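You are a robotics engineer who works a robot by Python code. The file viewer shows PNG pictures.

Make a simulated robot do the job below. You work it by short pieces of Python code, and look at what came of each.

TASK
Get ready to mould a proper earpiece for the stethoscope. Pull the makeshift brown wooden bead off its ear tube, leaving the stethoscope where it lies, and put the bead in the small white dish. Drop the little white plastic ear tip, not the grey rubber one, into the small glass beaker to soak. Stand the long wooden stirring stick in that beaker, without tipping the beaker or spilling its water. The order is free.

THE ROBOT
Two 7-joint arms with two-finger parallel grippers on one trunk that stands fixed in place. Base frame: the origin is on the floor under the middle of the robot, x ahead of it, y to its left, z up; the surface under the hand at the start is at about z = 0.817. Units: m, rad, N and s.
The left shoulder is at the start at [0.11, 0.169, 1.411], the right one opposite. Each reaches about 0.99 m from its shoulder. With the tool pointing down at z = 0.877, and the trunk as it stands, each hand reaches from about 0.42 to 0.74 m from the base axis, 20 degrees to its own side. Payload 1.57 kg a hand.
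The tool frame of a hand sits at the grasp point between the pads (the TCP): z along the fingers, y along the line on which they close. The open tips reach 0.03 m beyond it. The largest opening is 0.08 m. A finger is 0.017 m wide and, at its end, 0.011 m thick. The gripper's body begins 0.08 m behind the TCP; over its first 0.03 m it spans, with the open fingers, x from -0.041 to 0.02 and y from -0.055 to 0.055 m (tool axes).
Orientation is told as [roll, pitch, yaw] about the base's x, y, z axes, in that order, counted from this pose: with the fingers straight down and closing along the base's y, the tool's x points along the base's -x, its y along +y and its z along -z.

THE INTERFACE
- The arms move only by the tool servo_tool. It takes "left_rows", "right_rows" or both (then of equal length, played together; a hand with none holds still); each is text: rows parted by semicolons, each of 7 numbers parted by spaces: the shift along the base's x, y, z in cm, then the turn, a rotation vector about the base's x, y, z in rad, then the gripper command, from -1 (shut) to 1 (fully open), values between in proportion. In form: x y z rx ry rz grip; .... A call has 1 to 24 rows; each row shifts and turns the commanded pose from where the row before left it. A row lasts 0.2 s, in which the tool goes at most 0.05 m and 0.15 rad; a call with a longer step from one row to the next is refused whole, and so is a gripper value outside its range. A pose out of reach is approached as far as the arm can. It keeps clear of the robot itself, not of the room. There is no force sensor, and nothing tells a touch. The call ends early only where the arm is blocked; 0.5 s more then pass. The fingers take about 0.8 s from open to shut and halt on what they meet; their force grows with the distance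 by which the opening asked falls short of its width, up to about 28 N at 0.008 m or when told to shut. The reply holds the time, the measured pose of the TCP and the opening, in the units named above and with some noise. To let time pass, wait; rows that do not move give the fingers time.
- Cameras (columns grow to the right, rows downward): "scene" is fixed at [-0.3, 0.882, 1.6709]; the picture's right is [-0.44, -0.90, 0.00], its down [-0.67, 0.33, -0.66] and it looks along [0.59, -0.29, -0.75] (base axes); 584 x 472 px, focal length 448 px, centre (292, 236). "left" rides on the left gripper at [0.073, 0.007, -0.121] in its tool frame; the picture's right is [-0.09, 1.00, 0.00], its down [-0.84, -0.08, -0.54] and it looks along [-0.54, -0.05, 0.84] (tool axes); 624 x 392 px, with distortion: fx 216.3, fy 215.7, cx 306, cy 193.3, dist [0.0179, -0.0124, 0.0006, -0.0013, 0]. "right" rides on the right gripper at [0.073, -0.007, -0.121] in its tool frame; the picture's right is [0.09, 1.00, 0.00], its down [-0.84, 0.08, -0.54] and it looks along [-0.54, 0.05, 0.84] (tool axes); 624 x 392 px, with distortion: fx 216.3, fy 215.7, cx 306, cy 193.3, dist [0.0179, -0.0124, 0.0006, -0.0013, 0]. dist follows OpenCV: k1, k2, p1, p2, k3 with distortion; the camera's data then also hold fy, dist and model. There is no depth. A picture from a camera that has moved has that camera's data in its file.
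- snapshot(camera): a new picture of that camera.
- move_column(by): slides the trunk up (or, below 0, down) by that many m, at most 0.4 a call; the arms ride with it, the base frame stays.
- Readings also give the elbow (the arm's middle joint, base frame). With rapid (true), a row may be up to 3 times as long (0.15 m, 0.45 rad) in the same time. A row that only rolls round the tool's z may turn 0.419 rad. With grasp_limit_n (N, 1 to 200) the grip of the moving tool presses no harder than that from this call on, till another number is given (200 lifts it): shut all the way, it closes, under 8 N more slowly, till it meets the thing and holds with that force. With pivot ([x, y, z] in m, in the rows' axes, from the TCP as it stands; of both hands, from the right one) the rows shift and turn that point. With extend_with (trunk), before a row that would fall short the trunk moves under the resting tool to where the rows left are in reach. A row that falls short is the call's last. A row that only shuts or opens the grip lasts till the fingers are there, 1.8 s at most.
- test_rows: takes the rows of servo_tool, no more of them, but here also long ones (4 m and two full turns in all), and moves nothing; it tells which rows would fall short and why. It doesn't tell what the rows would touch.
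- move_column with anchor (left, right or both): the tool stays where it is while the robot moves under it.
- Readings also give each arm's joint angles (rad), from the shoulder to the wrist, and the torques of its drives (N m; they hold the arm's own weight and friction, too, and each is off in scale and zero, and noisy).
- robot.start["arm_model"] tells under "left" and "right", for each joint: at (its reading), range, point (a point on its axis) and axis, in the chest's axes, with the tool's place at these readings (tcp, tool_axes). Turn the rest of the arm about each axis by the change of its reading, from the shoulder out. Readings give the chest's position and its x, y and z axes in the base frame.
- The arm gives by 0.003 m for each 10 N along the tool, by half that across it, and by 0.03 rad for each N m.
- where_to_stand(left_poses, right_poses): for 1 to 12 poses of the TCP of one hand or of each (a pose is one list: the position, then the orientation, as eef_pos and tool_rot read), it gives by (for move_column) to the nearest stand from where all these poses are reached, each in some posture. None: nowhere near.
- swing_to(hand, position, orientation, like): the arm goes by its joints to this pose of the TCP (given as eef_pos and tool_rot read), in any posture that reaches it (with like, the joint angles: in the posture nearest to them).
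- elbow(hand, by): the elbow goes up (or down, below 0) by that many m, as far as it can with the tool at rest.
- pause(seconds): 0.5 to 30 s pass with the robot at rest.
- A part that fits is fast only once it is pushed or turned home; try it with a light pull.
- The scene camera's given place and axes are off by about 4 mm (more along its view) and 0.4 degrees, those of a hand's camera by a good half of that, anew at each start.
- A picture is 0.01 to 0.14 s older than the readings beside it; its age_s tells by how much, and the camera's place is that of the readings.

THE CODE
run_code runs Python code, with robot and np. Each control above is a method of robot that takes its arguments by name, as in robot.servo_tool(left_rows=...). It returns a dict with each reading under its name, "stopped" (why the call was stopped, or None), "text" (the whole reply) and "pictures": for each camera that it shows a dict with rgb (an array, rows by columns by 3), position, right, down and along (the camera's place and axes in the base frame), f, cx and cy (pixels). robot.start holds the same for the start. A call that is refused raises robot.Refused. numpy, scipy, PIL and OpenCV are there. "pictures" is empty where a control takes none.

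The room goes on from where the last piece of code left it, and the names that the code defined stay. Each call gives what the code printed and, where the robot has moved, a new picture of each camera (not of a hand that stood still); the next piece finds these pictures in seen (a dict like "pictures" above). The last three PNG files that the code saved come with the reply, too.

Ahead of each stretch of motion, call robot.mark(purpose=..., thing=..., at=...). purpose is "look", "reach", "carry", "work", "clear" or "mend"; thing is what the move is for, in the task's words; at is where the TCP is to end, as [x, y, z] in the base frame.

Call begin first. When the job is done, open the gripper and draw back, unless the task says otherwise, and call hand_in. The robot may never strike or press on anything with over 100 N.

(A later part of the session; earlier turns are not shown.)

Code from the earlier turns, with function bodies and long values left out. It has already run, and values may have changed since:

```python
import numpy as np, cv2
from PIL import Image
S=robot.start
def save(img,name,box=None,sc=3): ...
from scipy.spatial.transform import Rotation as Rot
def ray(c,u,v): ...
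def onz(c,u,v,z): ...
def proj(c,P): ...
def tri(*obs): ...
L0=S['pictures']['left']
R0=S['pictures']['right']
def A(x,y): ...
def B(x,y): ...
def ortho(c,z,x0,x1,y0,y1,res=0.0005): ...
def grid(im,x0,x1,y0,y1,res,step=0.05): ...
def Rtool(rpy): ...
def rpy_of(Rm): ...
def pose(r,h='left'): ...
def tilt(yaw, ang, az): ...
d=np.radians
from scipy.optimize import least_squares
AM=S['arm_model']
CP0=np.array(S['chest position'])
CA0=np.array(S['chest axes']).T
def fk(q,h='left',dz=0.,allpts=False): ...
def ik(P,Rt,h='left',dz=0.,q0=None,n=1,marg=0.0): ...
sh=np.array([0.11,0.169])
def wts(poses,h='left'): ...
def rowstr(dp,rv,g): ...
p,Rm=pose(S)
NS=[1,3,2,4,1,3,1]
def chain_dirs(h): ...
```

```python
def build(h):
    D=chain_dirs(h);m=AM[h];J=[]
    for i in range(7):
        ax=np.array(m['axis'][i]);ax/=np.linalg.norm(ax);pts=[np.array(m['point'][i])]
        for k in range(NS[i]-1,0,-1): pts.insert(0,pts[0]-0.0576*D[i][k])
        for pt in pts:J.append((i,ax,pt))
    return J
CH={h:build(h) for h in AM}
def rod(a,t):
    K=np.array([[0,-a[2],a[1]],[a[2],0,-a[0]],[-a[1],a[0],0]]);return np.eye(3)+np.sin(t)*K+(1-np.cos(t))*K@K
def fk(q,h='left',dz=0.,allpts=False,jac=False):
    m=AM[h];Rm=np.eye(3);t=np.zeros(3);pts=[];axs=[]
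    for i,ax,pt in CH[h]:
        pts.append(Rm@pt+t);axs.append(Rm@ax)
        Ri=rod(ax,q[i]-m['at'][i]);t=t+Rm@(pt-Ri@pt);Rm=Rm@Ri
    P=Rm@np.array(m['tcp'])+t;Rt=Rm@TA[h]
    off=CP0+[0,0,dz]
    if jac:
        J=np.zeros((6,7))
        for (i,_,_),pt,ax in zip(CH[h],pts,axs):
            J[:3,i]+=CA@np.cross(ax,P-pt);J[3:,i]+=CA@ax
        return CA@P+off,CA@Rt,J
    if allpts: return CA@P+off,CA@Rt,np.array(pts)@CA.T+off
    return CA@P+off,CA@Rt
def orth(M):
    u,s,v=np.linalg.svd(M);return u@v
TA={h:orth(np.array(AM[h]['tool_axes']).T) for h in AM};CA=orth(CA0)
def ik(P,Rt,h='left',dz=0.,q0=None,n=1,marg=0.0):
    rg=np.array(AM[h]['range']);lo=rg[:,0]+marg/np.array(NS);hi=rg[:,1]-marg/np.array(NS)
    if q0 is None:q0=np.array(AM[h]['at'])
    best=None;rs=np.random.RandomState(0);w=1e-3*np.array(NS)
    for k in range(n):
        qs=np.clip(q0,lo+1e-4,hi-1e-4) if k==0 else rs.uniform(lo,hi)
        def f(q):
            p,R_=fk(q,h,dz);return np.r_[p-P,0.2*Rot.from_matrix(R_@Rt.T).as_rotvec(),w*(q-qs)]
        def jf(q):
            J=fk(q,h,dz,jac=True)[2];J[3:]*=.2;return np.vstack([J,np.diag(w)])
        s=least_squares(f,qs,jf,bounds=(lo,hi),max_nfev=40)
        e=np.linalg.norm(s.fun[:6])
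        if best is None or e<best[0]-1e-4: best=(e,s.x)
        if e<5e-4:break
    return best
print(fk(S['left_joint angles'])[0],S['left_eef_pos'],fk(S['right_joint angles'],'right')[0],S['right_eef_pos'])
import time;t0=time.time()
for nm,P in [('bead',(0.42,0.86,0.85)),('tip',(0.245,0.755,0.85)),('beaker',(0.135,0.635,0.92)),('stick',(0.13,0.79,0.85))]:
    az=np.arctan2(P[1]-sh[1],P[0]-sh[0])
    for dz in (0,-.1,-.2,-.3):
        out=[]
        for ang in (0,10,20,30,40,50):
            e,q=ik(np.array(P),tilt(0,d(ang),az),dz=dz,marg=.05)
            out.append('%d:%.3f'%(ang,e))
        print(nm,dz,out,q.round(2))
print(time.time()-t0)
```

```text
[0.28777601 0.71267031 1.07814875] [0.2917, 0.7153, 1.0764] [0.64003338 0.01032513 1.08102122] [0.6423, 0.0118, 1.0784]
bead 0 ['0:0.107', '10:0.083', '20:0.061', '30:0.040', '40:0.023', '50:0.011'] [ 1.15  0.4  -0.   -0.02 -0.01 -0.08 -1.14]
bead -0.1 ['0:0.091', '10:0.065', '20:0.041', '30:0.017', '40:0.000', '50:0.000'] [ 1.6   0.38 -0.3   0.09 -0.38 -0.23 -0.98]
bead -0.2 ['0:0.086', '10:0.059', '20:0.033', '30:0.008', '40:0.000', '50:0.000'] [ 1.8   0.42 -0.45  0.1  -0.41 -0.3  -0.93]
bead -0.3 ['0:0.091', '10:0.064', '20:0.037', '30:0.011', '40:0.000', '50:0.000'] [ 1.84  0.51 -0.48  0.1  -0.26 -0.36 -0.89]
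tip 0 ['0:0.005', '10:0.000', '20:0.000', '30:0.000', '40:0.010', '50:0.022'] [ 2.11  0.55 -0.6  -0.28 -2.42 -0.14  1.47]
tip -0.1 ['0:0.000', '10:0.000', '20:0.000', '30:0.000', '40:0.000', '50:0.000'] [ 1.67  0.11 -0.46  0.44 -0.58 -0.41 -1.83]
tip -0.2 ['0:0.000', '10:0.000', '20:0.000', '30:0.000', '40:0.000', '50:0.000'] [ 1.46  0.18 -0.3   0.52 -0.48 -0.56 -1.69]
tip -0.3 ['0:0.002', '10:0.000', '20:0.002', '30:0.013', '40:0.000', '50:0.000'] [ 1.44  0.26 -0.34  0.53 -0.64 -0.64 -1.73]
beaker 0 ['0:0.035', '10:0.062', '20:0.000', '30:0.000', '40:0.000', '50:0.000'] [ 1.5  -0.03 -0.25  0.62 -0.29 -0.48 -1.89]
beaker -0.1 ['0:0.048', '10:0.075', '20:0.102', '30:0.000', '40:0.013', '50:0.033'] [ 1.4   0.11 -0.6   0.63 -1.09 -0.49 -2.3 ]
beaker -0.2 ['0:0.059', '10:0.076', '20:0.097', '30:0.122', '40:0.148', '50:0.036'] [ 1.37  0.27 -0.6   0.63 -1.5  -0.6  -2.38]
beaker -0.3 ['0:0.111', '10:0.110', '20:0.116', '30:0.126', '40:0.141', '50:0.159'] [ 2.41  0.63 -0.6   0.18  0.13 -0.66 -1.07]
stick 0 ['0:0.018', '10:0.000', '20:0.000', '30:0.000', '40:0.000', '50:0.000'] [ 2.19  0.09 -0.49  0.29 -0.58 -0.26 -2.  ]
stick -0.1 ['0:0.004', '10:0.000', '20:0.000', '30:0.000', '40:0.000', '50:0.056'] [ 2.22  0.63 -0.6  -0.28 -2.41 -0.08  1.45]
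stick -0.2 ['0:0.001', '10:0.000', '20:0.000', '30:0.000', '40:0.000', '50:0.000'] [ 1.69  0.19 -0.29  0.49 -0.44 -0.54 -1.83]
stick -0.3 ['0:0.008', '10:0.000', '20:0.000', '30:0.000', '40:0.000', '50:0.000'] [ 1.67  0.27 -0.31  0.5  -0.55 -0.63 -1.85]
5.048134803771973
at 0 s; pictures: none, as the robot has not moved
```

```python
def ori(caz,ang):
    # closing axis level; fingers lean by ang toward azimuth caz (camera on that side)
    return tilt(d(caz-180),d(ang),d(caz))
print(ori(134,20).round(2))
def test(path,h='left',start=None):
    p,Rm=start if start else pose(S,h);rows=[]
    for P,Rt in path:
        rows.append(rowstr(np.array(P)-p,Rot.from_matrix(Rt@Rm.T).as_rotvec(),0));p,Rm=np.array(P,float),Rt
    return robot.test_rows(**{h+'_rows':';'.join(rows)})['text']
for caz in (115,134):
  for ang in (10,20,30):
    Rt=ori(caz,ang);tipP=np.array([0.245,0.755,0.825])-0.028*Rt[:,2]
    for ang2 in (0,15,30):
        R2=ori(caz,ang2);bk=np.array([0.135,0.64,0.90])-0.028*R2[:,2]
        print(caz,ang,ang2,test([(tipP+[0,0,.08],Rt),(tipP,Rt),(tipP+[0,0,.08],Rt),(bk,R2)])[:260])
bx=(0.4,0.9,-0.3,0.3)
Image.fromarray(grid(ortho(R0,0.81,*bx,0.0008),*bx,0.0008,0.1)).save('a.png')
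```

```text
[[-0.65  0.72 -0.24]
 [ 0.68  0.69  0.25]
 [ 0.34 -0.   -0.94]]
115 10 0 left hand would fall short: row 4 (row 4: joint 2, 3 at its end (1 is at the shoulder); short by 0.098 m and 0.105 rad; the last pose is in reach with the trunk moved by 0.05 m; with extend_with the robot looks for a place from which the rows are in reach)
115 10 15 left hand would fall short: row 4 (row 4: joint 2, 3 at its end (1 is at the shoulder); short by 0.121 m and 0.052 rad; another posture of the arm reaches the last pose; with extend_with the robot looks for a place from which the rows are in reach)
115 10 30 left hand would fall short: row 4 (row 4: joint 2, 3 at its end (1 is at the shoulder); short by 0.132 m and 0.279 rad; another posture of the arm reaches the last pose; with extend_with the robot looks for a place from which the rows are in reach)
115 20 0 left hand would fall short: row 4 (row 4: joint 2, 3 at its end (1 is at the shoulder); short by 0.138 m and 0.297 rad; the last pose is in reach with the trunk moved by 0.05 m; with extend_with the robot looks for a place from which the rows are in reach)
115 20 15 left hand would fall short: row 4 (row 4: joint 2, 3 at its end (1 is at the shoulder); short by 0.148 m and 0.087 rad; another posture of the arm reaches the last pose; with extend_with the robot looks for a place from which the rows are in reach)
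115 20 30 left hand would fall short: row 4 (row 4: joint 2, 3 at its end (1 is at the shoulder); short by 0.153 m and 0.157 rad; another posture of the arm reaches the last pose; with extend_with the robot looks for a place from which the rows are in reach)
115 30 0 left hand would fall short: row 1, 3, 4 (row 1: joint 2, 3 at its end (1 is at the shoulder); short by 0.051 m and 0.419 rad; the last pose is in reach with the trunk moved by 0.05 m; with extend_with the robot looks for a place from which the rows are in reac
115 30 15 left hand would fall short: row 1, 3, 4 (row 1: joint 2, 3 at its end (1 is at the shoulder); short by 0.051 m and 0.419 rad; another posture of the arm reaches the last pose; with extend_with the robot looks for a place from which the rows are in reach)
115 30 30 left hand would fall short: row 1, 3, 4 (row 1: joint 2, 3 at its end (1 is at the shoulder); short by 0.051 m and 0.419 rad; another posture of the arm reaches the last pose; with extend_with the robot looks for a place from which the rows are in reach)
134 10 0 left hand would fall short: row 4 (row 4: joint 2, 3 at its end (1 is at the shoulder); short by 0.085 m and 0.087 rad; the last pose is in reach with the trunk moved by 0.05 m; with extend_with the robot looks for a place from which the rows are in reach)
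134 10 15 left hand would fall short: row 4 (row 4: joint 2, 3 at its end (1 is at the shoulder); short by 0.104 m and 0.07 rad; another posture of the arm reaches the last pose; with extend_with the robot looks for a place from which the rows are in reach)
134 10 30 left hand would fall short: row 4 (row 4: joint 2, 3 at its end (1 is at the shoulder); short by 0.114 m and 0.244 rad; another posture of the arm reaches the last pose; with extend_with the robot looks for a place from which the rows are in reach)
134 20 0 left hand would fall short: row 4 (row 4: joint 2, 3 at its end (1 is at the shoulder); short by 0.108 m and 0.227 rad; the last pose is in reach with the trunk moved by 0.05 m; with extend_with the robot looks for a place from which the rows are in reach)
134 20 15 left hand would fall short: row 4 (row 4: joint 2, 3 at its end (1 is at the shoulder); short by 0.119 m and 0.07 rad; another posture of the arm reaches the last pose; with extend_with the robot looks for a place from which the rows are in reach)
134 20 30 left hand would fall short: row 4 (row 4: joint 2, 3 at its end (1 is at the shoulder); short by 0.126 m and 0.122 rad; another posture of the arm reaches the last pose; with extend_with the robot looks for a place from which the rows are in reach)
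134 30 0 left hand would fall short: row 4 (row 4: joint 2, 3 at its end (1 is at the shoulder); short by 0.127 m and 0.419 rad; the last pose is in reach with the trunk moved by 0.05 m; with extend_with the robot looks for a place from which the rows are in reach)
134 30 15 left hand would fall short: row 4 (row 4: joint 2, 3 at its end (1 is at the shoulder); short by 0.13 m and 0.209 rad; another posture of the arm reaches the last pose; with extend_with the robot looks for a place from which the rows are in reach)
134 30 30 left hand would fall short: row 4 (row 4: joint 2, 3 at its end (1 is at the shoulder); short by 0.131 m and 0.0 rad; another posture of the arm reaches the last pose; with extend_with the robot looks for a place from which the rows are in reach)
at 0 s; pictures: scene, a.png
```

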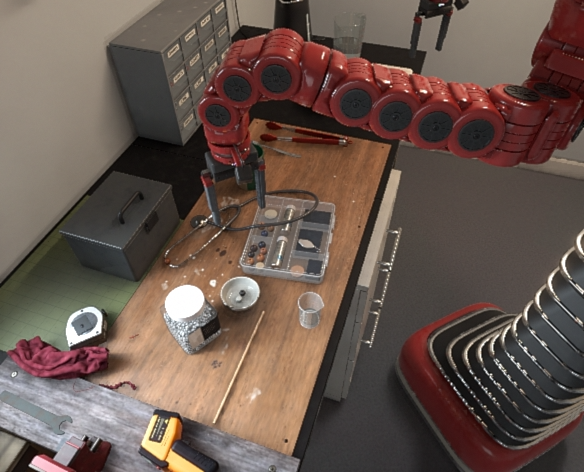

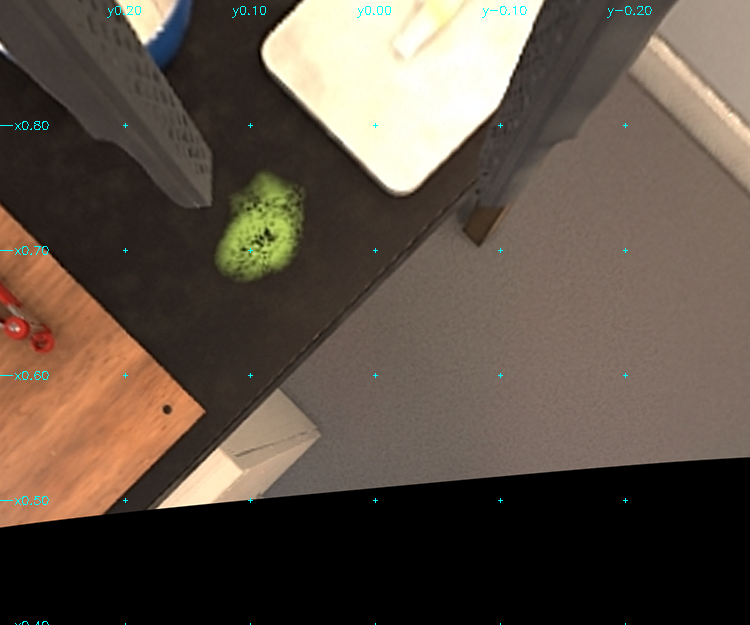

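```python
RG=np.array(AM['left']['range']);NSa=np.array(NS)
def margin(q): return np.min(np.minimum(q-RG[:,0],RG[:,1]-q)*NSa)
def best_post(P,Rt,dz,seeds=None):
    out=[]
    if seeds is None: seeds=[[1.5,0.05,-0.2,0.5,-0.3,-0.45,-1.5],[1.2,0.1,0.3,0.5,0.3,-0.45,-1.],[2.0,.5,-.5,.05,0,-.5,-1.5],[1.9,.1,-.45,.4,-.6,-.4,-2],[0.9,.5,.5,0.1,0,-.4,-1]]
    for s in seeds:
        for mg in (0.4,0.3,0.2,0.1,0.02):
            e,q=ik(P,Rt,dz=dz,q0=np.array(s),marg=mg)
            if e<1e-3:
                out.append((round(margin(q),2),q));break
    if not out:return None
    return max(out,key=lambda t:t[0])
t0=time.time()
for dz in (0.05,0,-0.05,-0.1,-0.15):
    print('dz',dz)
    for nm,Pt,oris in [('tip',[0.245,0.755,0.825],[(134,0),(134,15),(115,20)]),('beaker',[0.135,0.64,0.895],[(134,0),(134,15),(134,30),(115,30),(90,40)])]:
        for caz,ang in oris:
            Rt=ori(caz,ang);b=best_post(np.array(Pt)-0.028*Rt[:,2],Rt,dz)
            print('  ',nm,caz,ang,None if b is None else (b[0],b[1].round(2).tolist(),fk(b[1],dz=dz,allpts=True)[2][:11,2].min().round(2)))
    if time.time()-t0>100:break
print(time.time()-t0)
```

```text
dz 0.05
   tip 134 0 None
   tip 134 15 (np.float64(0.74), [1.0, 0.4, 0.14, 0.03, -0.14, -0.4, -2.02], np.float64(1.16))
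   tip 115 20 (np.float64(0.68), [1.59, 0.28, -0.25, 0.17, -0.58, -0.46, -2.32], np.float64(1.11))
   beaker 134 0 (np.float64(0.03), [2.0, 0.18, -0.52, 0.35, -0.96, -0.67, -2.64], np.float64(1.13))
   beaker 134 15 (np.float64(0.22), [1.7, 0.13, -0.47, 0.43, -1.13, -0.61, -2.67], np.float64(1.11))
   beaker 134 30 (np.float64(0.42), [1.47, 0.09, -0.42, 0.46, -1.22, -0.53, -2.56], np.float64(1.08))
   beaker 115 30 (np.float64(0.21), [1.13, 0.05, 0.51, 0.53, 0.63, -0.61, -1.92], np.float64(1.1))
   beaker 90 40 (np.float64(0.2), [1.46, -0.03, 0.18, 0.59, 0.19, -0.52, -2.8], np.float64(1.02))
dz 0
   tip 134 0 None
   tip 134 15 (np.float64(0.62), [0.74, 0.39, 0.32, 0.06, 0.0, -0.46, -2.13], np.float64(1.14))
   tip 115 20 (np.float64(0.5), [1.65, 0.27, -0.32, 0.22, -0.67, -0.51, -2.4], np.float64(1.08))
   beaker 134 0 None
   beaker 134 15 (np.float64(0.13), [1.68, 0.16, -0.52, 0.44, -1.27, -0.64, -2.75], np.float64(1.08))
   beaker 134 30 (np.float64(0.33), [1.43, 0.12, -0.46, 0.48, -1.35, -0.56, -2.67], np.float64(1.06))
   beaker 115 30 (np.float64(0.1), [1.21, 0.08, 0.57, 0.57, 0.84, -0.65, -1.86], np.float64(1.07))
   beaker 90 40 (np.float64(0.08), [1.51, 0.02, 0.59, 0.62, 0.82, -0.5, -2.26], np.float64(1.06))
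dz -0.05
   tip 134 0 (np.float64(0.5), [1.58, 0.48, -0.16, 0.02, -0.04, -0.51, -2.06], np.float64(1.15))
   tip 134 15 (np.float64(0.44), [0.61, 0.41, 0.41, 0.08, 0.03, -0.5, -2.18], np.float64(1.12))
   tip 115 20 (np.float64(0.36), [1.69, 0.28, -0.38, 0.25, -0.75, -0.56, -2.47], np.float64(1.05))
   beaker 134 0 None
   beaker 134 15 (np.float64(0.04), [1.68, 0.2, -0.57, 0.45, -1.41, -0.67, -2.81], np.float64(1.05))
   beaker 134 30 (np.float64(0.24), [1.4, 0.16, -0.5, 0.5, -1.48, -0.58, -2.76], np.float64(1.03))
   beaker 115 30 None
   beaker 90 40 None
dz -0.1
   tip 134 0 (np.float64(0.41), [1.73, 0.51, -0.26, 0.02, -0.02, -0.54, -2.01], np.float64(1.14))
   tip 134 15 (np.float64(0.33), [0.53, 0.44, 0.47, 0.08, -0.02, -0.52, -2.24], np.float64(1.1))
   tip 115 20 (np.float64(0.23), [1.71, 0.3, -0.43, 0.27, -0.81, -0.6, -2.51], np.float64(1.02))
   beaker 134 0 None
   beaker 134 15 None
   beaker 134 30 (np.float64(0.16), [1.39, 0.2, -0.53, 0.51, -1.61, -0.61, -2.84], np.float64(1.0))
   beaker 115 30 None
   beaker 90 40 None
dz -0.15
   tip 134 0 (np.float64(0.31), [1.78, 0.54, -0.3, 0.02, 0.03, -0.57, -1.99], np.float64(1.1))
   tip 134 15 (np.float64(0.3), [0.54, 0.45, 0.47, 0.12, -0.03, -0.58, -2.27], np.float64(1.06))
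   tip 115 20 (np.float64(0.11), [1.73, 0.33, -0.46, 0.28, -0.83, -0.64, -2.53], np.float64(0.99))
   beaker 134 0 None
   beaker 134 15 None
   beaker 134 30 (np.float64(0.1), [1.4, 0.24, -0.56, 0.5, -1.72, -0.64, -2.9], np.float64(0.97))
   beaker 115 30 None
   beaker 90 40 None
25.357100248336792
at 0 s; pictures: none, as the robot has not moved
```

```python
Rg=ori(134,15);tip0=np.array([0.243,0.759,0.825])
Ppre=tip0-0.028*Rg[:,2]+[0,0,0.09]
q0=np.array(S['left_joint angles'])
for seed in ([1.6,0.2,-0.4,0.3,-0.9,-0.55,-2.5],[1.4,0.15,-0.2,0.35,-0.6,-0.55,-2.4],[1.7,0.25,-0.45,0.3,-.9,-.55,-2.5]):
    e,q=ik(Ppre,Rg,q0=np.array(seed),marg=.1);print(e,q.round(3),margin(q))
    for s in np.linspace(0,1,5):
        P,Rt,pts=fk(q0+(q-q0)*s,allpts=True);print('   ',P.round(3),np.degrees(rpy_of(Rt)).round(0),pts[:11,2].min().round(2))
print(Ppre,rpy_of(Rg))
```

```text
1.7922588382194196e-05 [ 1.586  0.365 -0.28   0.21  -0.519 -0.622 -2.079] 0.17500302161138648
    [0.288 0.713 1.078] [-0.  0.  0.] 1.26
    [0.296 0.737 1.056] [  4.   0. -13.] 1.25
    [0.293 0.754 1.024] [  6.   4. -24.] 1.22
    [0.277 0.76  0.984] [  5.   9. -35.] 1.18
    [0.248 0.754 0.942] [  0.  15. -46.] 1.14
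1.4624439747133665e-05 [ 1.416  0.356 -0.158  0.24  -0.419 -0.639 -2.118] 0.12385759675253438
    [0.288 0.713 1.078] [-0.  0.  0.] 1.26
    [0.304 0.74  1.062] [  4.  -1. -13.] 1.25
    [0.302 0.758 1.028] [  7.   1. -24.] 1.22
    [0.283 0.763 0.985] [  6.   7. -35.] 1.18
    [0.248 0.754 0.942] [  0.  15. -46.] 1.13
1.8227932404363398e-05 [ 1.622  0.367 -0.304  0.201 -0.533 -0.618 -2.065] 0.1889213567736464
    [0.288 0.713 1.078] [-0.  0.  0.] 1.26
    [0.295 0.736 1.055] [  4.   1. -13.] 1.25
    [0.29  0.753 1.023] [  6.   4. -24.] 1.22
    [0.275 0.759 0.984] [  5.   9. -35.] 1.18
    [0.248 0.754 0.942] [  0.  15. -46.] 1.15
[0.24803414 0.75378699 0.94204592] [ 0.          0.26179939 -0.80285146]
at 0 s; pictures: none, as the robot has not moved
```

```python
LOG=[('start',S['pictures'],S)]
Ppre=tip0-0.028*Rg[:,2]+[0,0,0.08]
e,q=ik(Ppre,Rg,q0=np.array([1.48,0.33,-0.2,0.22,-0.5,-0.6,-2.15]),marg=.1);print(e,q.round(3))
robot.mark(purpose='reach',thing='little white plastic ear tip',at=(tip0-0.028*Rg[:,2]).round(3).tolist())
r=robot.swing_to(hand='left',position=Ppre.tolist(),orientation=rpy_of(Rg).tolist(),like=q.tolist())
print(r['text'])
cmdP,cmdR=Ppre.copy(),Rg.copy()
def snap(tag):
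    a=robot.snapshot(camera='left');b=robot.snapshot(camera='scene')
    pics={'left':a['pictures']['left'],'scene':b['pictures']['scene']}
    LOG.append((tag,pics,a));return pics['left'],pics['scene']
L1,sc1=snap('pre tip')
print(LOG[-1][2].keys())
print(fk(r['left_joint angles'])[0],Ppre)
save(L1['rgb'],'a.png',None,2.5)
```

```text
8.702010203817395e-07 [ 1.487  0.356 -0.208  0.224 -0.463 -0.623 -2.097]
time_s: 3.1
left_eef_pos: [0.2474, 0.7546, 0.9323]
left_tool_rot: [0.001, 0.262, -0.805]
left_grip_width: 0.08
left_joint angles: [1.466, 0.351, -0.19, 0.236, -0.45, -0.628, -2.115]
left_joint torques: [-1.1, 15.46, -1.52, 3.97, -0.59, 0.21, -0.01]
left_elbow: [0.233, 0.5203, 1.1438]
right_eef_pos: [0.6423, 0.0118, 1.0784]
right_tool_rot: [-0.003, 0.003, -0.001]
right_grip_width: 0.0802
right_joint angles: [0.466, 0.632, -0.518, 0.014, 0.286, -0.597, 0.613]
right_joint torques: [-1.16, 9.67, 3.84, 3.4, 0.05, 0.14, -0.02]
right_elbow: [0.4801, -0.103, 1.3381]
trunk travel left (down, up): [-0.725, 0.165]
chest position: [0.0034, 0.0024, 1.3273]
chest axes: [[1.0, 0.0, -0.0025], [0.0, 1.0, -0.0016], [0.0025, 0.0016, 1.0]]
dict_keys(['stopped', 'text', 'taken', 'pictures'])
[0.24477704 0.75488848 0.93445211] [0.24803414 0.75378699 0.93204592]
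at 3 s; pictures: scene, left, a.png
```

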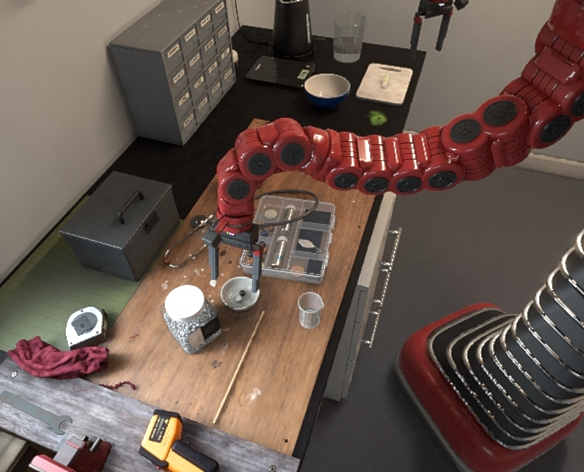

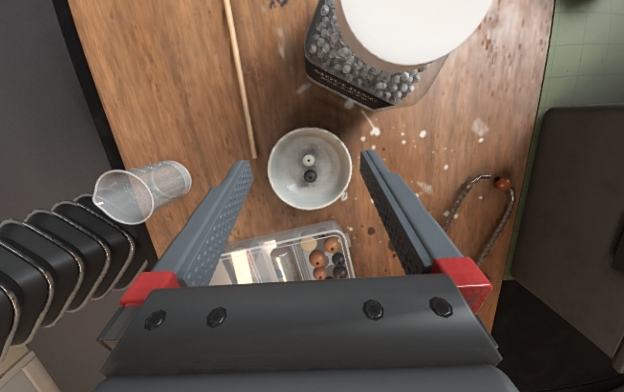

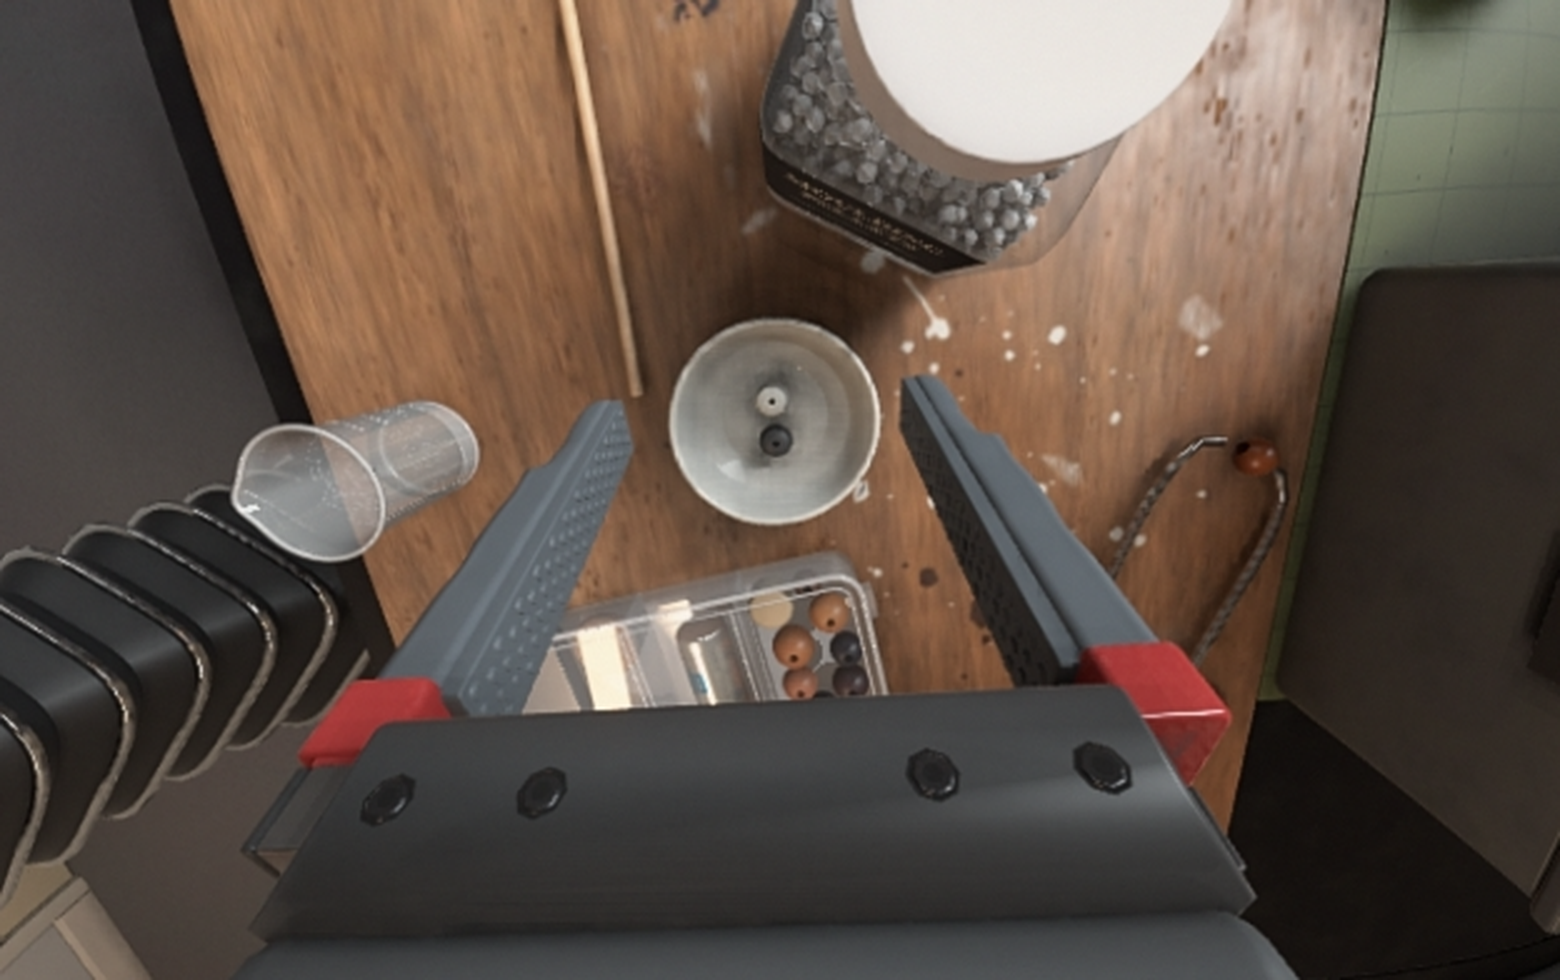

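```python
def avg(cam,n=6):
    ps=[robot.snapshot(camera=cam)['pictures'][cam] for _ in range(n)]
    c=dict(ps[0]);c['rgb']=np.mean([p['rgb'].astype(float) for p in ps],0).round().astype(np.uint8)
    for k in('position','right','down','along'):c[k]=np.mean([p[k] for p in ps],0)
    c['sd']=np.std([p['position'] for p in ps],0)
    return c
L1=avg('left');sc1=avg('scene');print(L1['position'],L1['sd'],L1['along'])
print('cam in tool',Rg.T@(L1['position']-Ppre))
save(L1['rgb'],'a.png',(435,155,535,265),10)
save(L1['rgb'],'b.png',(235,95,435,235),7)
save(L1['rgb'],'c.png',(85,145,205,235),10)
```

```text
[0.2275 0.7876 1.0696] [0. 0. 0.] [ 0.174  -0.2514 -0.9521]
cam in tool [ 0.07287404  0.00871746 -0.12287992]
at 3 s; pictures: a.png, b.png, c.png
```

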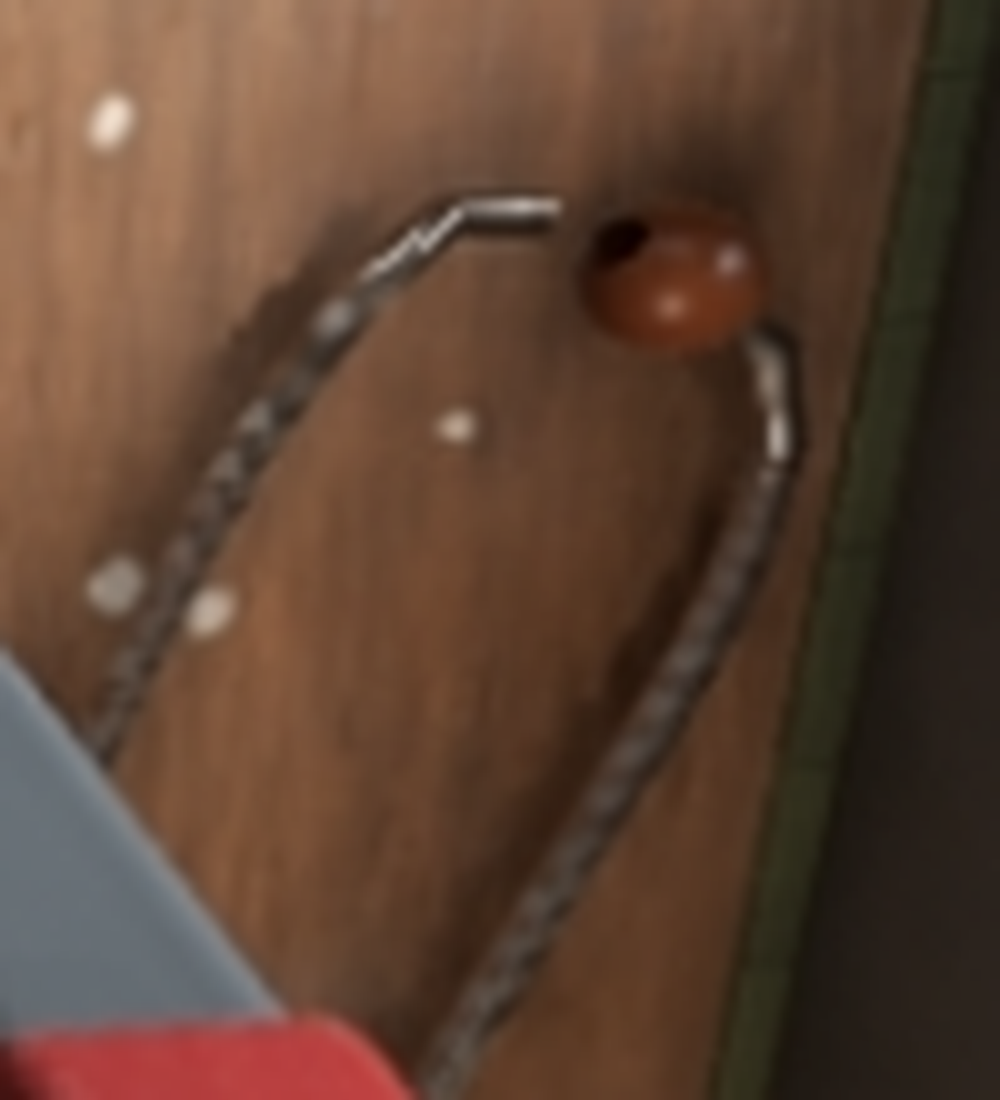

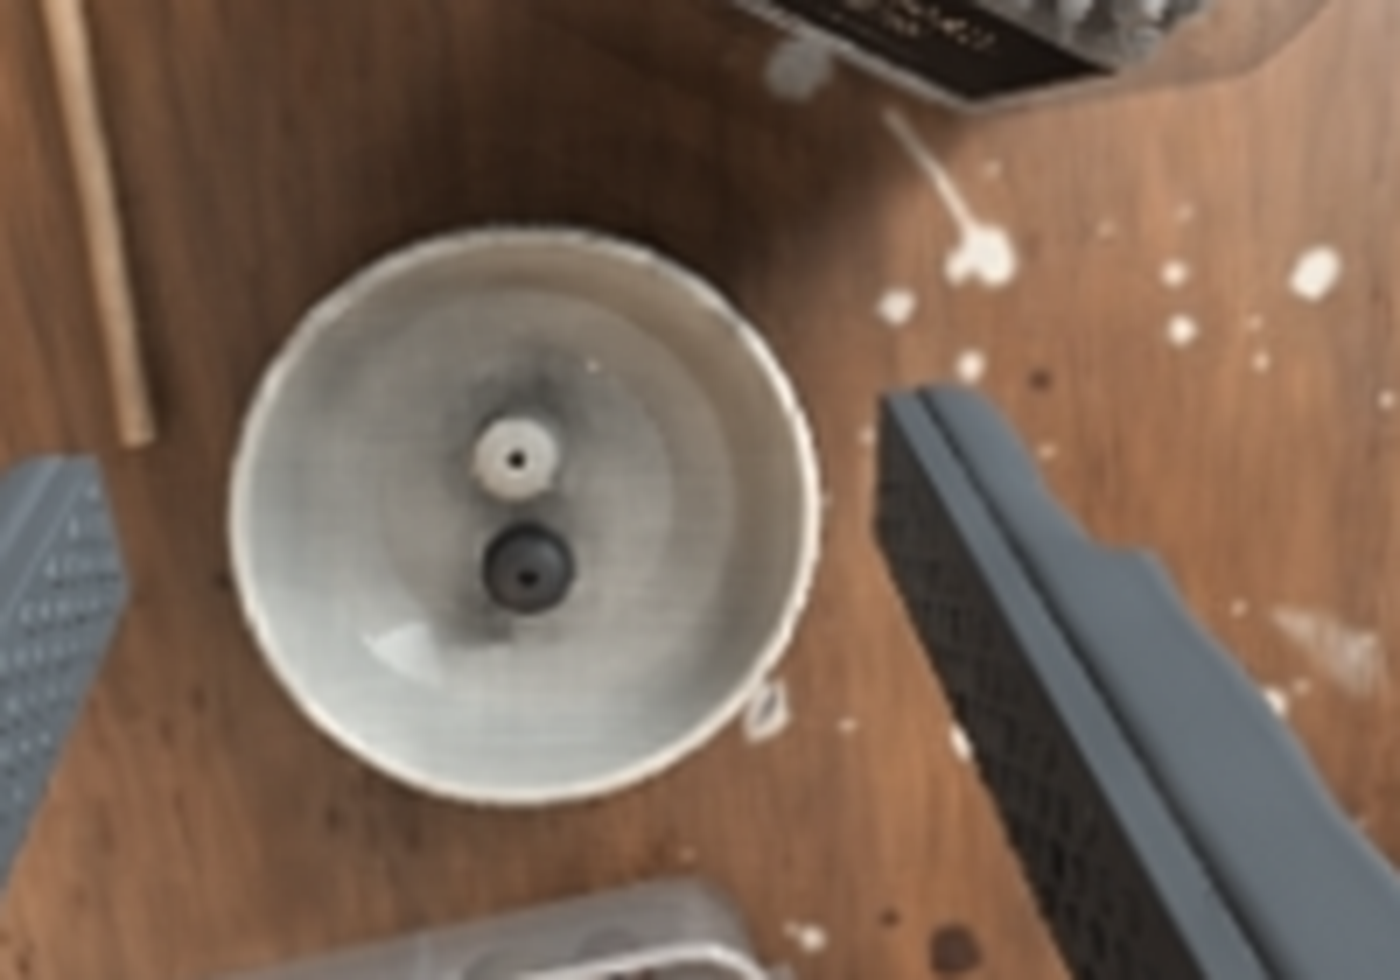

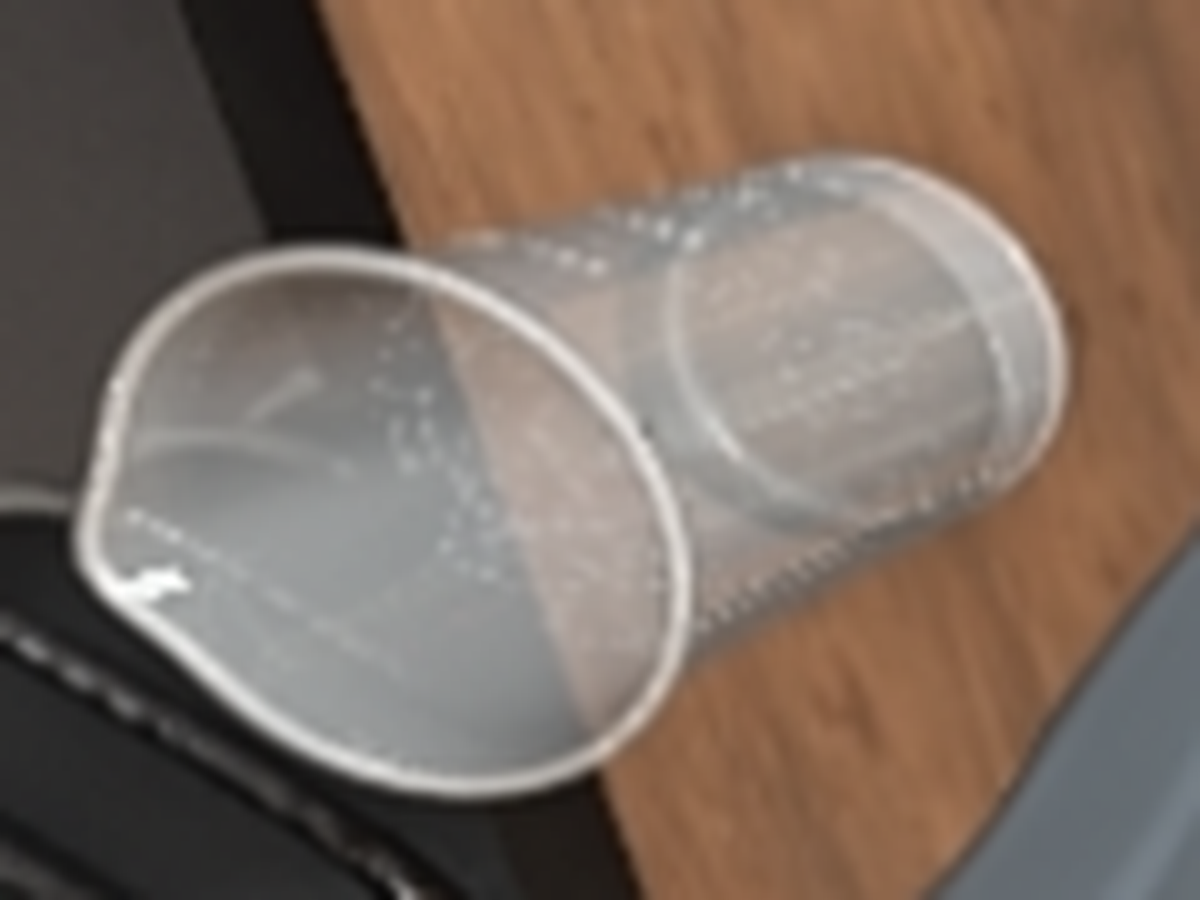

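```python
def patch(c,P,half,res):
    n=int(half/res);g=np.arange(-n,n+1)*res
    X,Y=np.meshgrid(g,g,indexing='ij')
    Q=np.stack([P[0]+X.ravel(),P[1]+Y.ravel(),np.full(X.size,P[2])],1)
    uv=proj(c,Q).reshape(*X.shape,2).astype(np.float32)
    im=cv2.remap(c['rgb'],uv[...,0],uv[...,1],cv2.INTER_CUBIC).astype(np.float32)
    return im.mean(2)
def match(cA,cB,P,half=.012,srch=.016,res=.0005,sig=1.5):
    a=cv2.GaussianBlur(patch(cA,P,half,res),(0,0),sig);b=cv2.GaussianBlur(patch(cB,P,half+srch,res),(0,0),sig)
    m=cv2.matchTemplate(b,a,cv2.TM_CCOEFF_NORMED);i,j=np.unravel_index(m.argmax(),m.shape)
    if min(i,j)==0 or i==m.shape[0]-1 or j==m.shape[1]-1:return 0,None,None
    sub=lambda l,c,r:0.5*(l-r)/(l-2*c+r)
    o=(np.array([i+sub(*m[i-1:i+2,j]),j+sub(*m[i,j-1:j+2])])-(m.shape[0]-1)/2)*res
    return m.max(),proj(cB,np.array(P)+[o[0],o[1],0]),o
def C1(x,y): return (235+x/7-.5,95+y/7-.5)
def F1(x,y): return (x/2.5-.5,y/2.5-.5)
spots=[C1(975,265),C1(897,305),C1(970,366),C1(1174,300),C1(1315,272),C1(953,948),F1(1200,320),F1(1202,350),F1(1115,418),F1(1062,467),F1(1130,538),F1(758,220),F1(703,105),F1(1222,100),F1(700,15),F1(1202,494)]
for uv in spots:
    P=onz(L1,*uv,0.817)
    a=match(L1,L0,P);b=match(L1,sc1,P,srch=.022,sig=3)
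    print(P.round(3),'L0 %.2f'%a[0],None if a[2] is None else a[2].round(4),tri((L1,*uv),(L0,*a[1])) if a[2] is not None else '','sc %.2f'%b[0],None if b[2] is None else b[2].round(4))
```

```text
[0.287 0.825 0.817] L0 1.00 [-0.0026 -0.001 ] (array([0.2854, 0.8233, 0.8207]), [0.0013, 0.0013]) sc 0.54 [0.017  0.0073]
[0.282 0.812 0.817] L0 0.98 [-0.0025 -0.0008] (array([0.2805, 0.8115, 0.8193]), [0.0012, 0.0012]) sc 0.00 None
[0.298 0.813 0.817] L0 0.79 [-0.0028 -0.0009] (array([0.2954, 0.8115, 0.8218]), [0.0014, 0.0014]) sc 0.57 [0.0153 0.005 ]
[0.316 0.84  0.817] L0 0.98 [-0.0033 -0.0012] (array([0.3112, 0.8371, 0.8275]), [0.0014, 0.0014]) sc 0.00 None
[0.33  0.857 0.817] L0 1.00 [-0.0034 -0.0015] (array([0.3237, 0.8523, 0.8304]), [0.0014, 0.0014]) sc 0.45 [ 0.0174 -0.0007]
[0.369 0.735 0.817] L0 0.99 [-0.0037  0.0003] (array([0.364 , 0.7356, 0.824 ]), [0.0013, 0.0013]) sc 0.99 [-0.0026 -0.0123]
[0.373 0.9   0.817] L0 0.97 [-0.0046 -0.0022] (array([0.3613, 0.8899, 0.8374]), [0.0011, 0.0011]) sc 0.97 [-0.005 -0.017]
[0.385 0.893 0.817] L0 0.97 [-0.0045 -0.0023] (array([0.3732, 0.884 , 0.8345]), [0.0012, 0.0012]) sc 0.98 [-0.0053 -0.0169]
[0.379 0.848 0.817] L0 0.87 [-0.0046 -0.001 ] (array([0.3687, 0.8436, 0.8325]), [0.0012, 0.0012]) sc 0.98 [-0.0045 -0.0155]
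[0.378 0.817 0.817] L0 0.54 [-0.0082 -0.0011] (array([0.3621, 0.8125, 0.8404]), [0.0024, 0.0024]) sc 0.95 [-0.0042 -0.0141]
[0.431 0.813 0.817] L0 0.54 [ 0.0009 -0.0065] (array([0.4431, 0.8129, 0.8   ]), [0.0025, 0.0025]) sc 0.93 [-0.0055 -0.0139]
[0.197 0.811 0.817] L0 0.98 [-0.0008 -0.0005] (array([0.1963, 0.8112, 0.812 ]), [0.0003, 0.0003]) sc 0.88 [ 0.0007 -0.0162]
[0.154 0.83  0.817] L0 0.94 [-0.001   0.0039] (array([0.1567, 0.8284, 0.8302]), [0.0016, 0.0016]) sc 0.97 [ 0.0018 -0.0147]
[0.313 0.958 0.817] L0 0.96 [-0.0034 -0.003 ] (array([0.3015, 0.9347, 0.8514]), [0.0004, 0.0004]) sc 0.59 [-0.0174 -0.002 ]
[0.136 0.853 0.817] L0 0.00 None  sc 0.81 [ 0.0039 -0.0185]
[0.44  0.85  0.817] L0 0.00 None  sc 0.95 [-0.0062 -0.0152]
at 3 s; pictures: none, as the robot has not moved
```

```python
def adj(c,dp,dr,local=True):
    M=np.stack([c['right'],c['down'],c['along']],1);M=orth(M)
    o=dict(c)
    o['position']=np.array(c['position'])+M@dp
    M2=M@Rot.from_rotvec(dr).as_matrix()
    o['right'],o['down'],o['along']=M2.T
    return o
def inside(c,P,m=14):
    if (np.array(P)-c['position'])@c['along']<0.03:return False
    o=np.array(P)-c['position']
    if np.hypot(o@c['right'],o@c['down'])/(o@c['along'])>1.7:return False
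    u,v=proj(c,P);H,W=c['rgb'].shape[:2];return m<u<W-m and m<v<H-m
VIEW={'L0':L0,'L1':L1,'sc':sc1}
def ba(tracks,extra=None,verbose=True):
    names=[k for k in VIEW if k!='sc'];n=len(names)
    def cams(x):
        out={'sc':adj(VIEW['sc'],x[0:3],x[3:6])}
        for i,k in enumerate(names): out[k]=adj(VIEW[k],x[6:9]+x[13+6*i:16+6*i],x[9:12]+x[16+6*i:19+6*i])
        return out
    sig=np.r_[.004,.004,.008,[.006]*3,[.002]*3,[.0035]*3,0.02,np.tile([.0006]*3+[.002]*3,n)]
    pairs={}
    for a,ua,b,ub in tracks: pairs.setdefault((a,b),[]).append((ua,ub))
    und={}
    for (a,b),l in pairs.items():
        rr=[]
        for ua,ub in l:
            o,dd=ray(VIEW[a],*ua);M=orth(np.stack([VIEW[a][k] for k in('right','down','along')],1));rr.append(M.T@dd)
        und[(a,b)]=(np.array(rr),np.array([ub for _,ub in l]))
    def f(x):
        C=cams(x);z=0.817+x[12];res=[x/sig]
        for (a,b),(rr,ub) in und.items():
            M=np.stack([C[a][k] for k in('right','down','along')],1);D=rr@M.T;o=C[a]['position']
            P=o+D*((z-o[2])/D[:,2])[:,None]
            res.append(((np.atleast_2d(proj(C[b],P))-ub)/0.4).ravel())
        if extra: res.append(extra(C))
        return np.concatenate(res)
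    s=least_squares(f,np.zeros(len(sig)),x_scale=sig,loss='soft_l1',f_scale=2)
    cov=np.linalg.inv(s.jac.T@s.jac)
    if verbose:
        print('scene',s.x[:6].round(4),'mount',s.x[6:12].round(4),'z %.4f +- %.4f'%(0.817+s.x[12],cov[12,12]**.5),'med res',np.median(abs(s.fun[len(sig):])).round(2))
        print(s.x[13:].reshape(-1,6).round(4))
    return cams(s.x),0.817+s.x[12],s.x
def onbench(P):
    x,y=P[:2]
    if x+y<0.72 or x+y>1.27:return False
    for cx,cy,rr in [(0.243,0.75,.062),(0.22,0.875,.1),(0.135,0.64,.05)]:
        if np.hypot(x-cx,y-cy)<rr:return False
    return True
tr=[]
good=[0,1,3,4,5,6,7,8,11,13]
for i in good:
    uv=spots[i];P=onz(L1,*uv,0.824);a=match(L1,L0,P)
    if a[0]>.85:tr.append(('L1',np.array(uv),'L0',a[1]))
for i in [5,6,7,8,9,10,11,12,14,15]:
    uv=spots[i];P=onz(L1,*uv,0.824);a=match(L1,sc1,P,srch=.022,sig=3)
    if a[0]>.8:tr.append(('L1',np.array(uv),'sc',a[1]))
for P in [(0.325,0.395),(0.52,0.455),(0.405,0.44),(0.57,0.655),(0.325,0.79),(0.40,0.74),(0.365,0.735)]:
    P=np.r_[P,0.82];a=match(L0,sc1,P,srch=.022,sig=3);print(P,a[0],a[2])
    if a[0]>.8:tr.append(('L0',proj(L0,P),'sc',a[1]))
C,zt,xx=ba(tr)
```

```text
[0.325 0.395 0.82 ] 0.9494882 [ 0.00300449 -0.01365666]
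[0.52  0.455 0.82 ] 0 None
[0.405 0.44  0.82 ] 0.97933507 [ 0.00641347 -0.01034948]
[0.57  0.655 0.82 ] 0.5416729 [-0.00919653 -0.01738419]
[0.325 0.79  0.82 ] 0.9767294 [-0.00057033 -0.01232104]
[0.4  0.74 0.82] 0.8405521 [-0.00022411 -0.0135461 ]
[0.365 0.735 0.82 ] 0.9891058 [-8.53124410e-05 -1.19862373e-02]
scene [-0.005  -0.0009  0.0016 -0.0017 -0.0058  0.0088] mount [-0.0004  0.0017  0.0007 -0.0028 -0.0001 -0.0022] z 0.8262 +- 0.0029 med res 0.22
[[ 0.0001  0.0001 -0.0002 -0.0002  0.0004  0.    ]
 [-0.0001  0.      0.0003 -0.0006 -0.0004 -0.0007]]
at 3 s; pictures: none, as the robot has not moved
```

```python
def Apx(x,y): return (140+x/4.5-.5,170+y/4.5-.5)
def Bpx(x,y): return (150+x/3.5-.5,y/3.5-.5)
def D1(x,y): return (435+x/10-.5,155+y/10-.5)
def E1(x,y): return (85+x/10-.5,145+y/10-.5)
def SC11(x,y): return (155+x/11-.5,195+y/11-.5)
def SC15(x,y): return (280+x/15-.5,275+y/15-.5)
def report(C):
    print('white',tri((C['sc'],*Apx(445,579)),(C['L0'],*Bpx(639,253)),(C['L1'],*C1(516,458))))
    print('grey',tri((C['sc'],*Apx(460,552)),(C['L0'],*Bpx(609,290)),(C['L1'],*C1(528,567))))
    print('bead',tri((C['sc'],*SC11(137,727)),(C['L1'],*D1(675,277))))
    print('bare end',tri((C['sc'],*SC11(160,770)),(C['L1'],*D1(557,210))))
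    print('stick end',tri((C['sc'],*Apx(556,636)),(C['L0'],*Bpx(538,129)),(C['L1'],*C1(138,442))))
report(C)
def fit_circle(obs,x0):
    def f(x):
        res=[]
        for c,uvs in obs:
            for uv in uvs:
                P=onz(c,*uv,x[2]);res.append(np.hypot(P[0]-x[0],P[1]-x[1])-x[3])
        return res
    s=least_squares(f,x0);return s.x.round(4),np.abs(s.fun).max().round(4)
def circles(C):
    rim=fit_circle([(C['L1'],[C1(*p) for p in[(236,515),(525,230),(813,515),(520,796),(322,312),(728,312),(320,716),(728,716)]]),(C['sc'],[Apx(*p) for p in[(366,555),(455,482),(538,548),(452,625)]]),(C['L0'],[Bpx(*p) for p in[(523,270),(632,150),(731,265),(620,383)]])],[.24,.75,.85,.04])
    print('dish rim',rim)
    bk=fit_circle([(C['L1'],[E1(*p) for p in[(330,257),(200,290),(520,318),(640,445),(682,590),(600,750),(460,788),(300,742)]]),(C['sc'],[SC15(*p) for p in[(275,410),(335,305),(460,260),(570,305),(300,495),(440,565)]])],[.135,.64,.88,.022])
    print('beaker rim',bk)
    bb=fit_circle([(C['L1'],[E1(*p) for p in[(850,155),(980,205),(1066,350),(1040,450)]]),(C['sc'],[SC15(*p) for p in[(310,725),(370,785),(445,805),(530,780),(582,725)]])],[.135,.64,.826,.02])
    print('beaker base',bb)
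    print('spout',tri((C['L1'],*E1(88,545)),(C['sc'],*SC15(655,458))))
circles(C)
print('tip dia',np.linalg.norm(onz(C['L1'],*C1(473,458),.838)-onz(C['L1'],*C1(560,458),.838)))
print('flat',np.linalg.norm(onz(C['L1'],*C1(383,500),.832)-onz(C['L1'],*C1(672,500),.832)))
print('bead dia',np.linalg.norm(ray(C['L1'],*D1(675,203))[1]-ray(C['L1'],*D1(675,352))[1])*np.linalg.norm(C['L1']['position']-[.42,.87,.845]))
```

```text
white (array([0.2484, 0.7559, 0.8437]), [0.0007, 0.0004, 0.0005])
grey (array([0.2608, 0.7434, 0.842 ]), [0.0005, 0.0004, 0.0])
bead (array([0.4262, 0.8677, 0.8385]), [0.0002, 0.0002])
bare end (array([0.4153, 0.8663, 0.8338]), [0.0012, 0.0012])
stick end (array([0.2024, 0.7184, 0.8308]), [0.0003, 0.0005, 0.0006])
dish rim (array([0.255 , 0.7494, 0.854 , 0.0416]), np.float64(0.0006))
beaker rim (array([0.1411, 0.6368, 0.8944, 0.0243]), np.float64(0.0014))
beaker base (array([0.1411, 0.6371, 0.8255, 0.0211]), np.float64(0.0007))
spout (array([0.1212, 0.6176, 0.8953]), [0.0006, 0.0006])
tip dia 0.0132957891265422
flat 0.045688931613849376
bead dia 0.015636458127182454
at 3 s; pictures: none, as the robot has not moved
```

```python
from scipy.interpolate import CubicSpline, PchipInterpolator
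from scipy.spatial.transform import Slerp
cmdG=1.0
def G(w): return float(np.clip(w/0.04-1,-1,1))
def plan(wps,n,g=None,gfrac=(0,0.7),ease=True,start=None):
    P0,R_0=start if start else (cmdP,cmdR)
    Ps=np.array([P0]+[w[0] for w in wps],float);Rs=Rot.from_matrix([R_0]+[w[1] for w in wps])
    seg=[max(np.linalg.norm(Ps[i+1]-Ps[i]),0.25*(Rs[i+1]*Rs[i].inv()).magnitude(),1e-5) for i in range(len(wps))]
    s=np.r_[0,np.cumsum(seg)]/sum(seg)
    fP=PchipInterpolator(s,Ps);fR=Slerp(s,Rs)
    t=np.arange(1,n+1)/n
    u=np.clip(0.35*t+0.65*(1-np.cos(np.pi*t))/2 if ease else t,0,1)
    rows=[];pp,rr=Ps[0],Rs[0];poses=[]
    for ti,ui in zip(t,u):
        p_,r_=fP(ui),fR(ui)
        gi=cmdG if g is None else cmdG+(g-cmdG)*np.clip((ti-gfrac[0])/(gfrac[1]-gfrac[0]),0,1)
        dp,rv=p_-pp,(r_*rr.inv()).as_rotvec()
        assert np.linalg.norm(dp)<0.0499 and np.linalg.norm(rv)<0.1499,(np.linalg.norm(dp),np.linalg.norm(rv))
        rows.append(rowstr(dp,rv,gi));pp,rr=p_,r_;poses.append((p_,r_.as_matrix()))
    return rows,poses
def go(wps,n,g=None,gfrac=(0,0.7),ease=True,check=True,**kw):
    global cmdP,cmdR,cmdG,last
    rows,_=plan(wps,n,g,gfrac,ease)
    if check:
        t=robot.test_rows(left_rows=';'.join(rows))['text']
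        if 'fall short' in t and 'no row' not in t and 'none' not in t.lower():
            print('NOT MOVED:',t);return None
    r=robot.servo_tool(left_rows=';'.join(rows),**kw);last=r
    cmdP,cmdR=np.array(wps[-1][0],float),wps[-1][1].copy()
    if g is not None:cmdG=g
    show(r);return r
def show(r):
    p,Rm=pose(r)
    print('t',r['time_s'],'stopped',r['stopped'],'pos',p,'err mm',((p-cmdP)*1000).round(1),'rot err',Rot.from_matrix(Rm@cmdR.T).as_rotvec().round(3),'w',r['left_grip_width'],'\n q',r['left_joint angles'],'tau',r['left_joint torques'],'chest',r['chest position'])
def grip(g,**kw):
    global cmdG,last
    r=robot.servo_tool(left_rows=rowstr([0,0,0],[0,0,0],g),**kw);cmdG=g;last=r;show(r);return r
tipT=np.array([0.2484,0.7559,0.834])   # where the finger ends go
Pg=tipT-0.03*Rg[:,2]+np.array([np.cos(d(134)),np.sin(d(134)),0])*0.0015
R2=ori(134,28);bk=np.array([0.1411,0.6368,0.905])-0.026*R2[:,2]
print(test([(Pg+[0,0,.03],Rg),(Pg,Rg),(Pg+[0,0,.06],Rg),(bk+[0,0,.01],R2),(bk,R2)],start=(cmdP,cmdR)))
robot.mark(purpose='reach',thing='little white plastic ear tip',at=Pg.round(3).tolist())
r=go([(Pg+[0,0,.024],Rg)],6,g=G(0.023),gfrac=(0,.6))
if r:
    L2=avg('left');sc2=avg('scene')
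    save(L2['rgb'],'a.png',(235,95,395,235),8)
    save(sc2['rgb'],'b.png',(200,240,290,325),10)
```

```text
every row is in reach
t 4.7 stopped None pos [0.251  0.7522 0.8872] err mm [-1.8  0.8  0.2] rot err [-0.     0.002 -0.005] w 0.023 
 q [1.456, 0.342, -0.176, 0.202, -0.426, -0.581, -2.065] tau [-1.16, 15.48, -1.54, 4.23, -0.66, 0.13, -0.03] chest [0.0034, 0.0024, 1.3273]
at 5 s; pictures: scene, left, a.png, b.png
```

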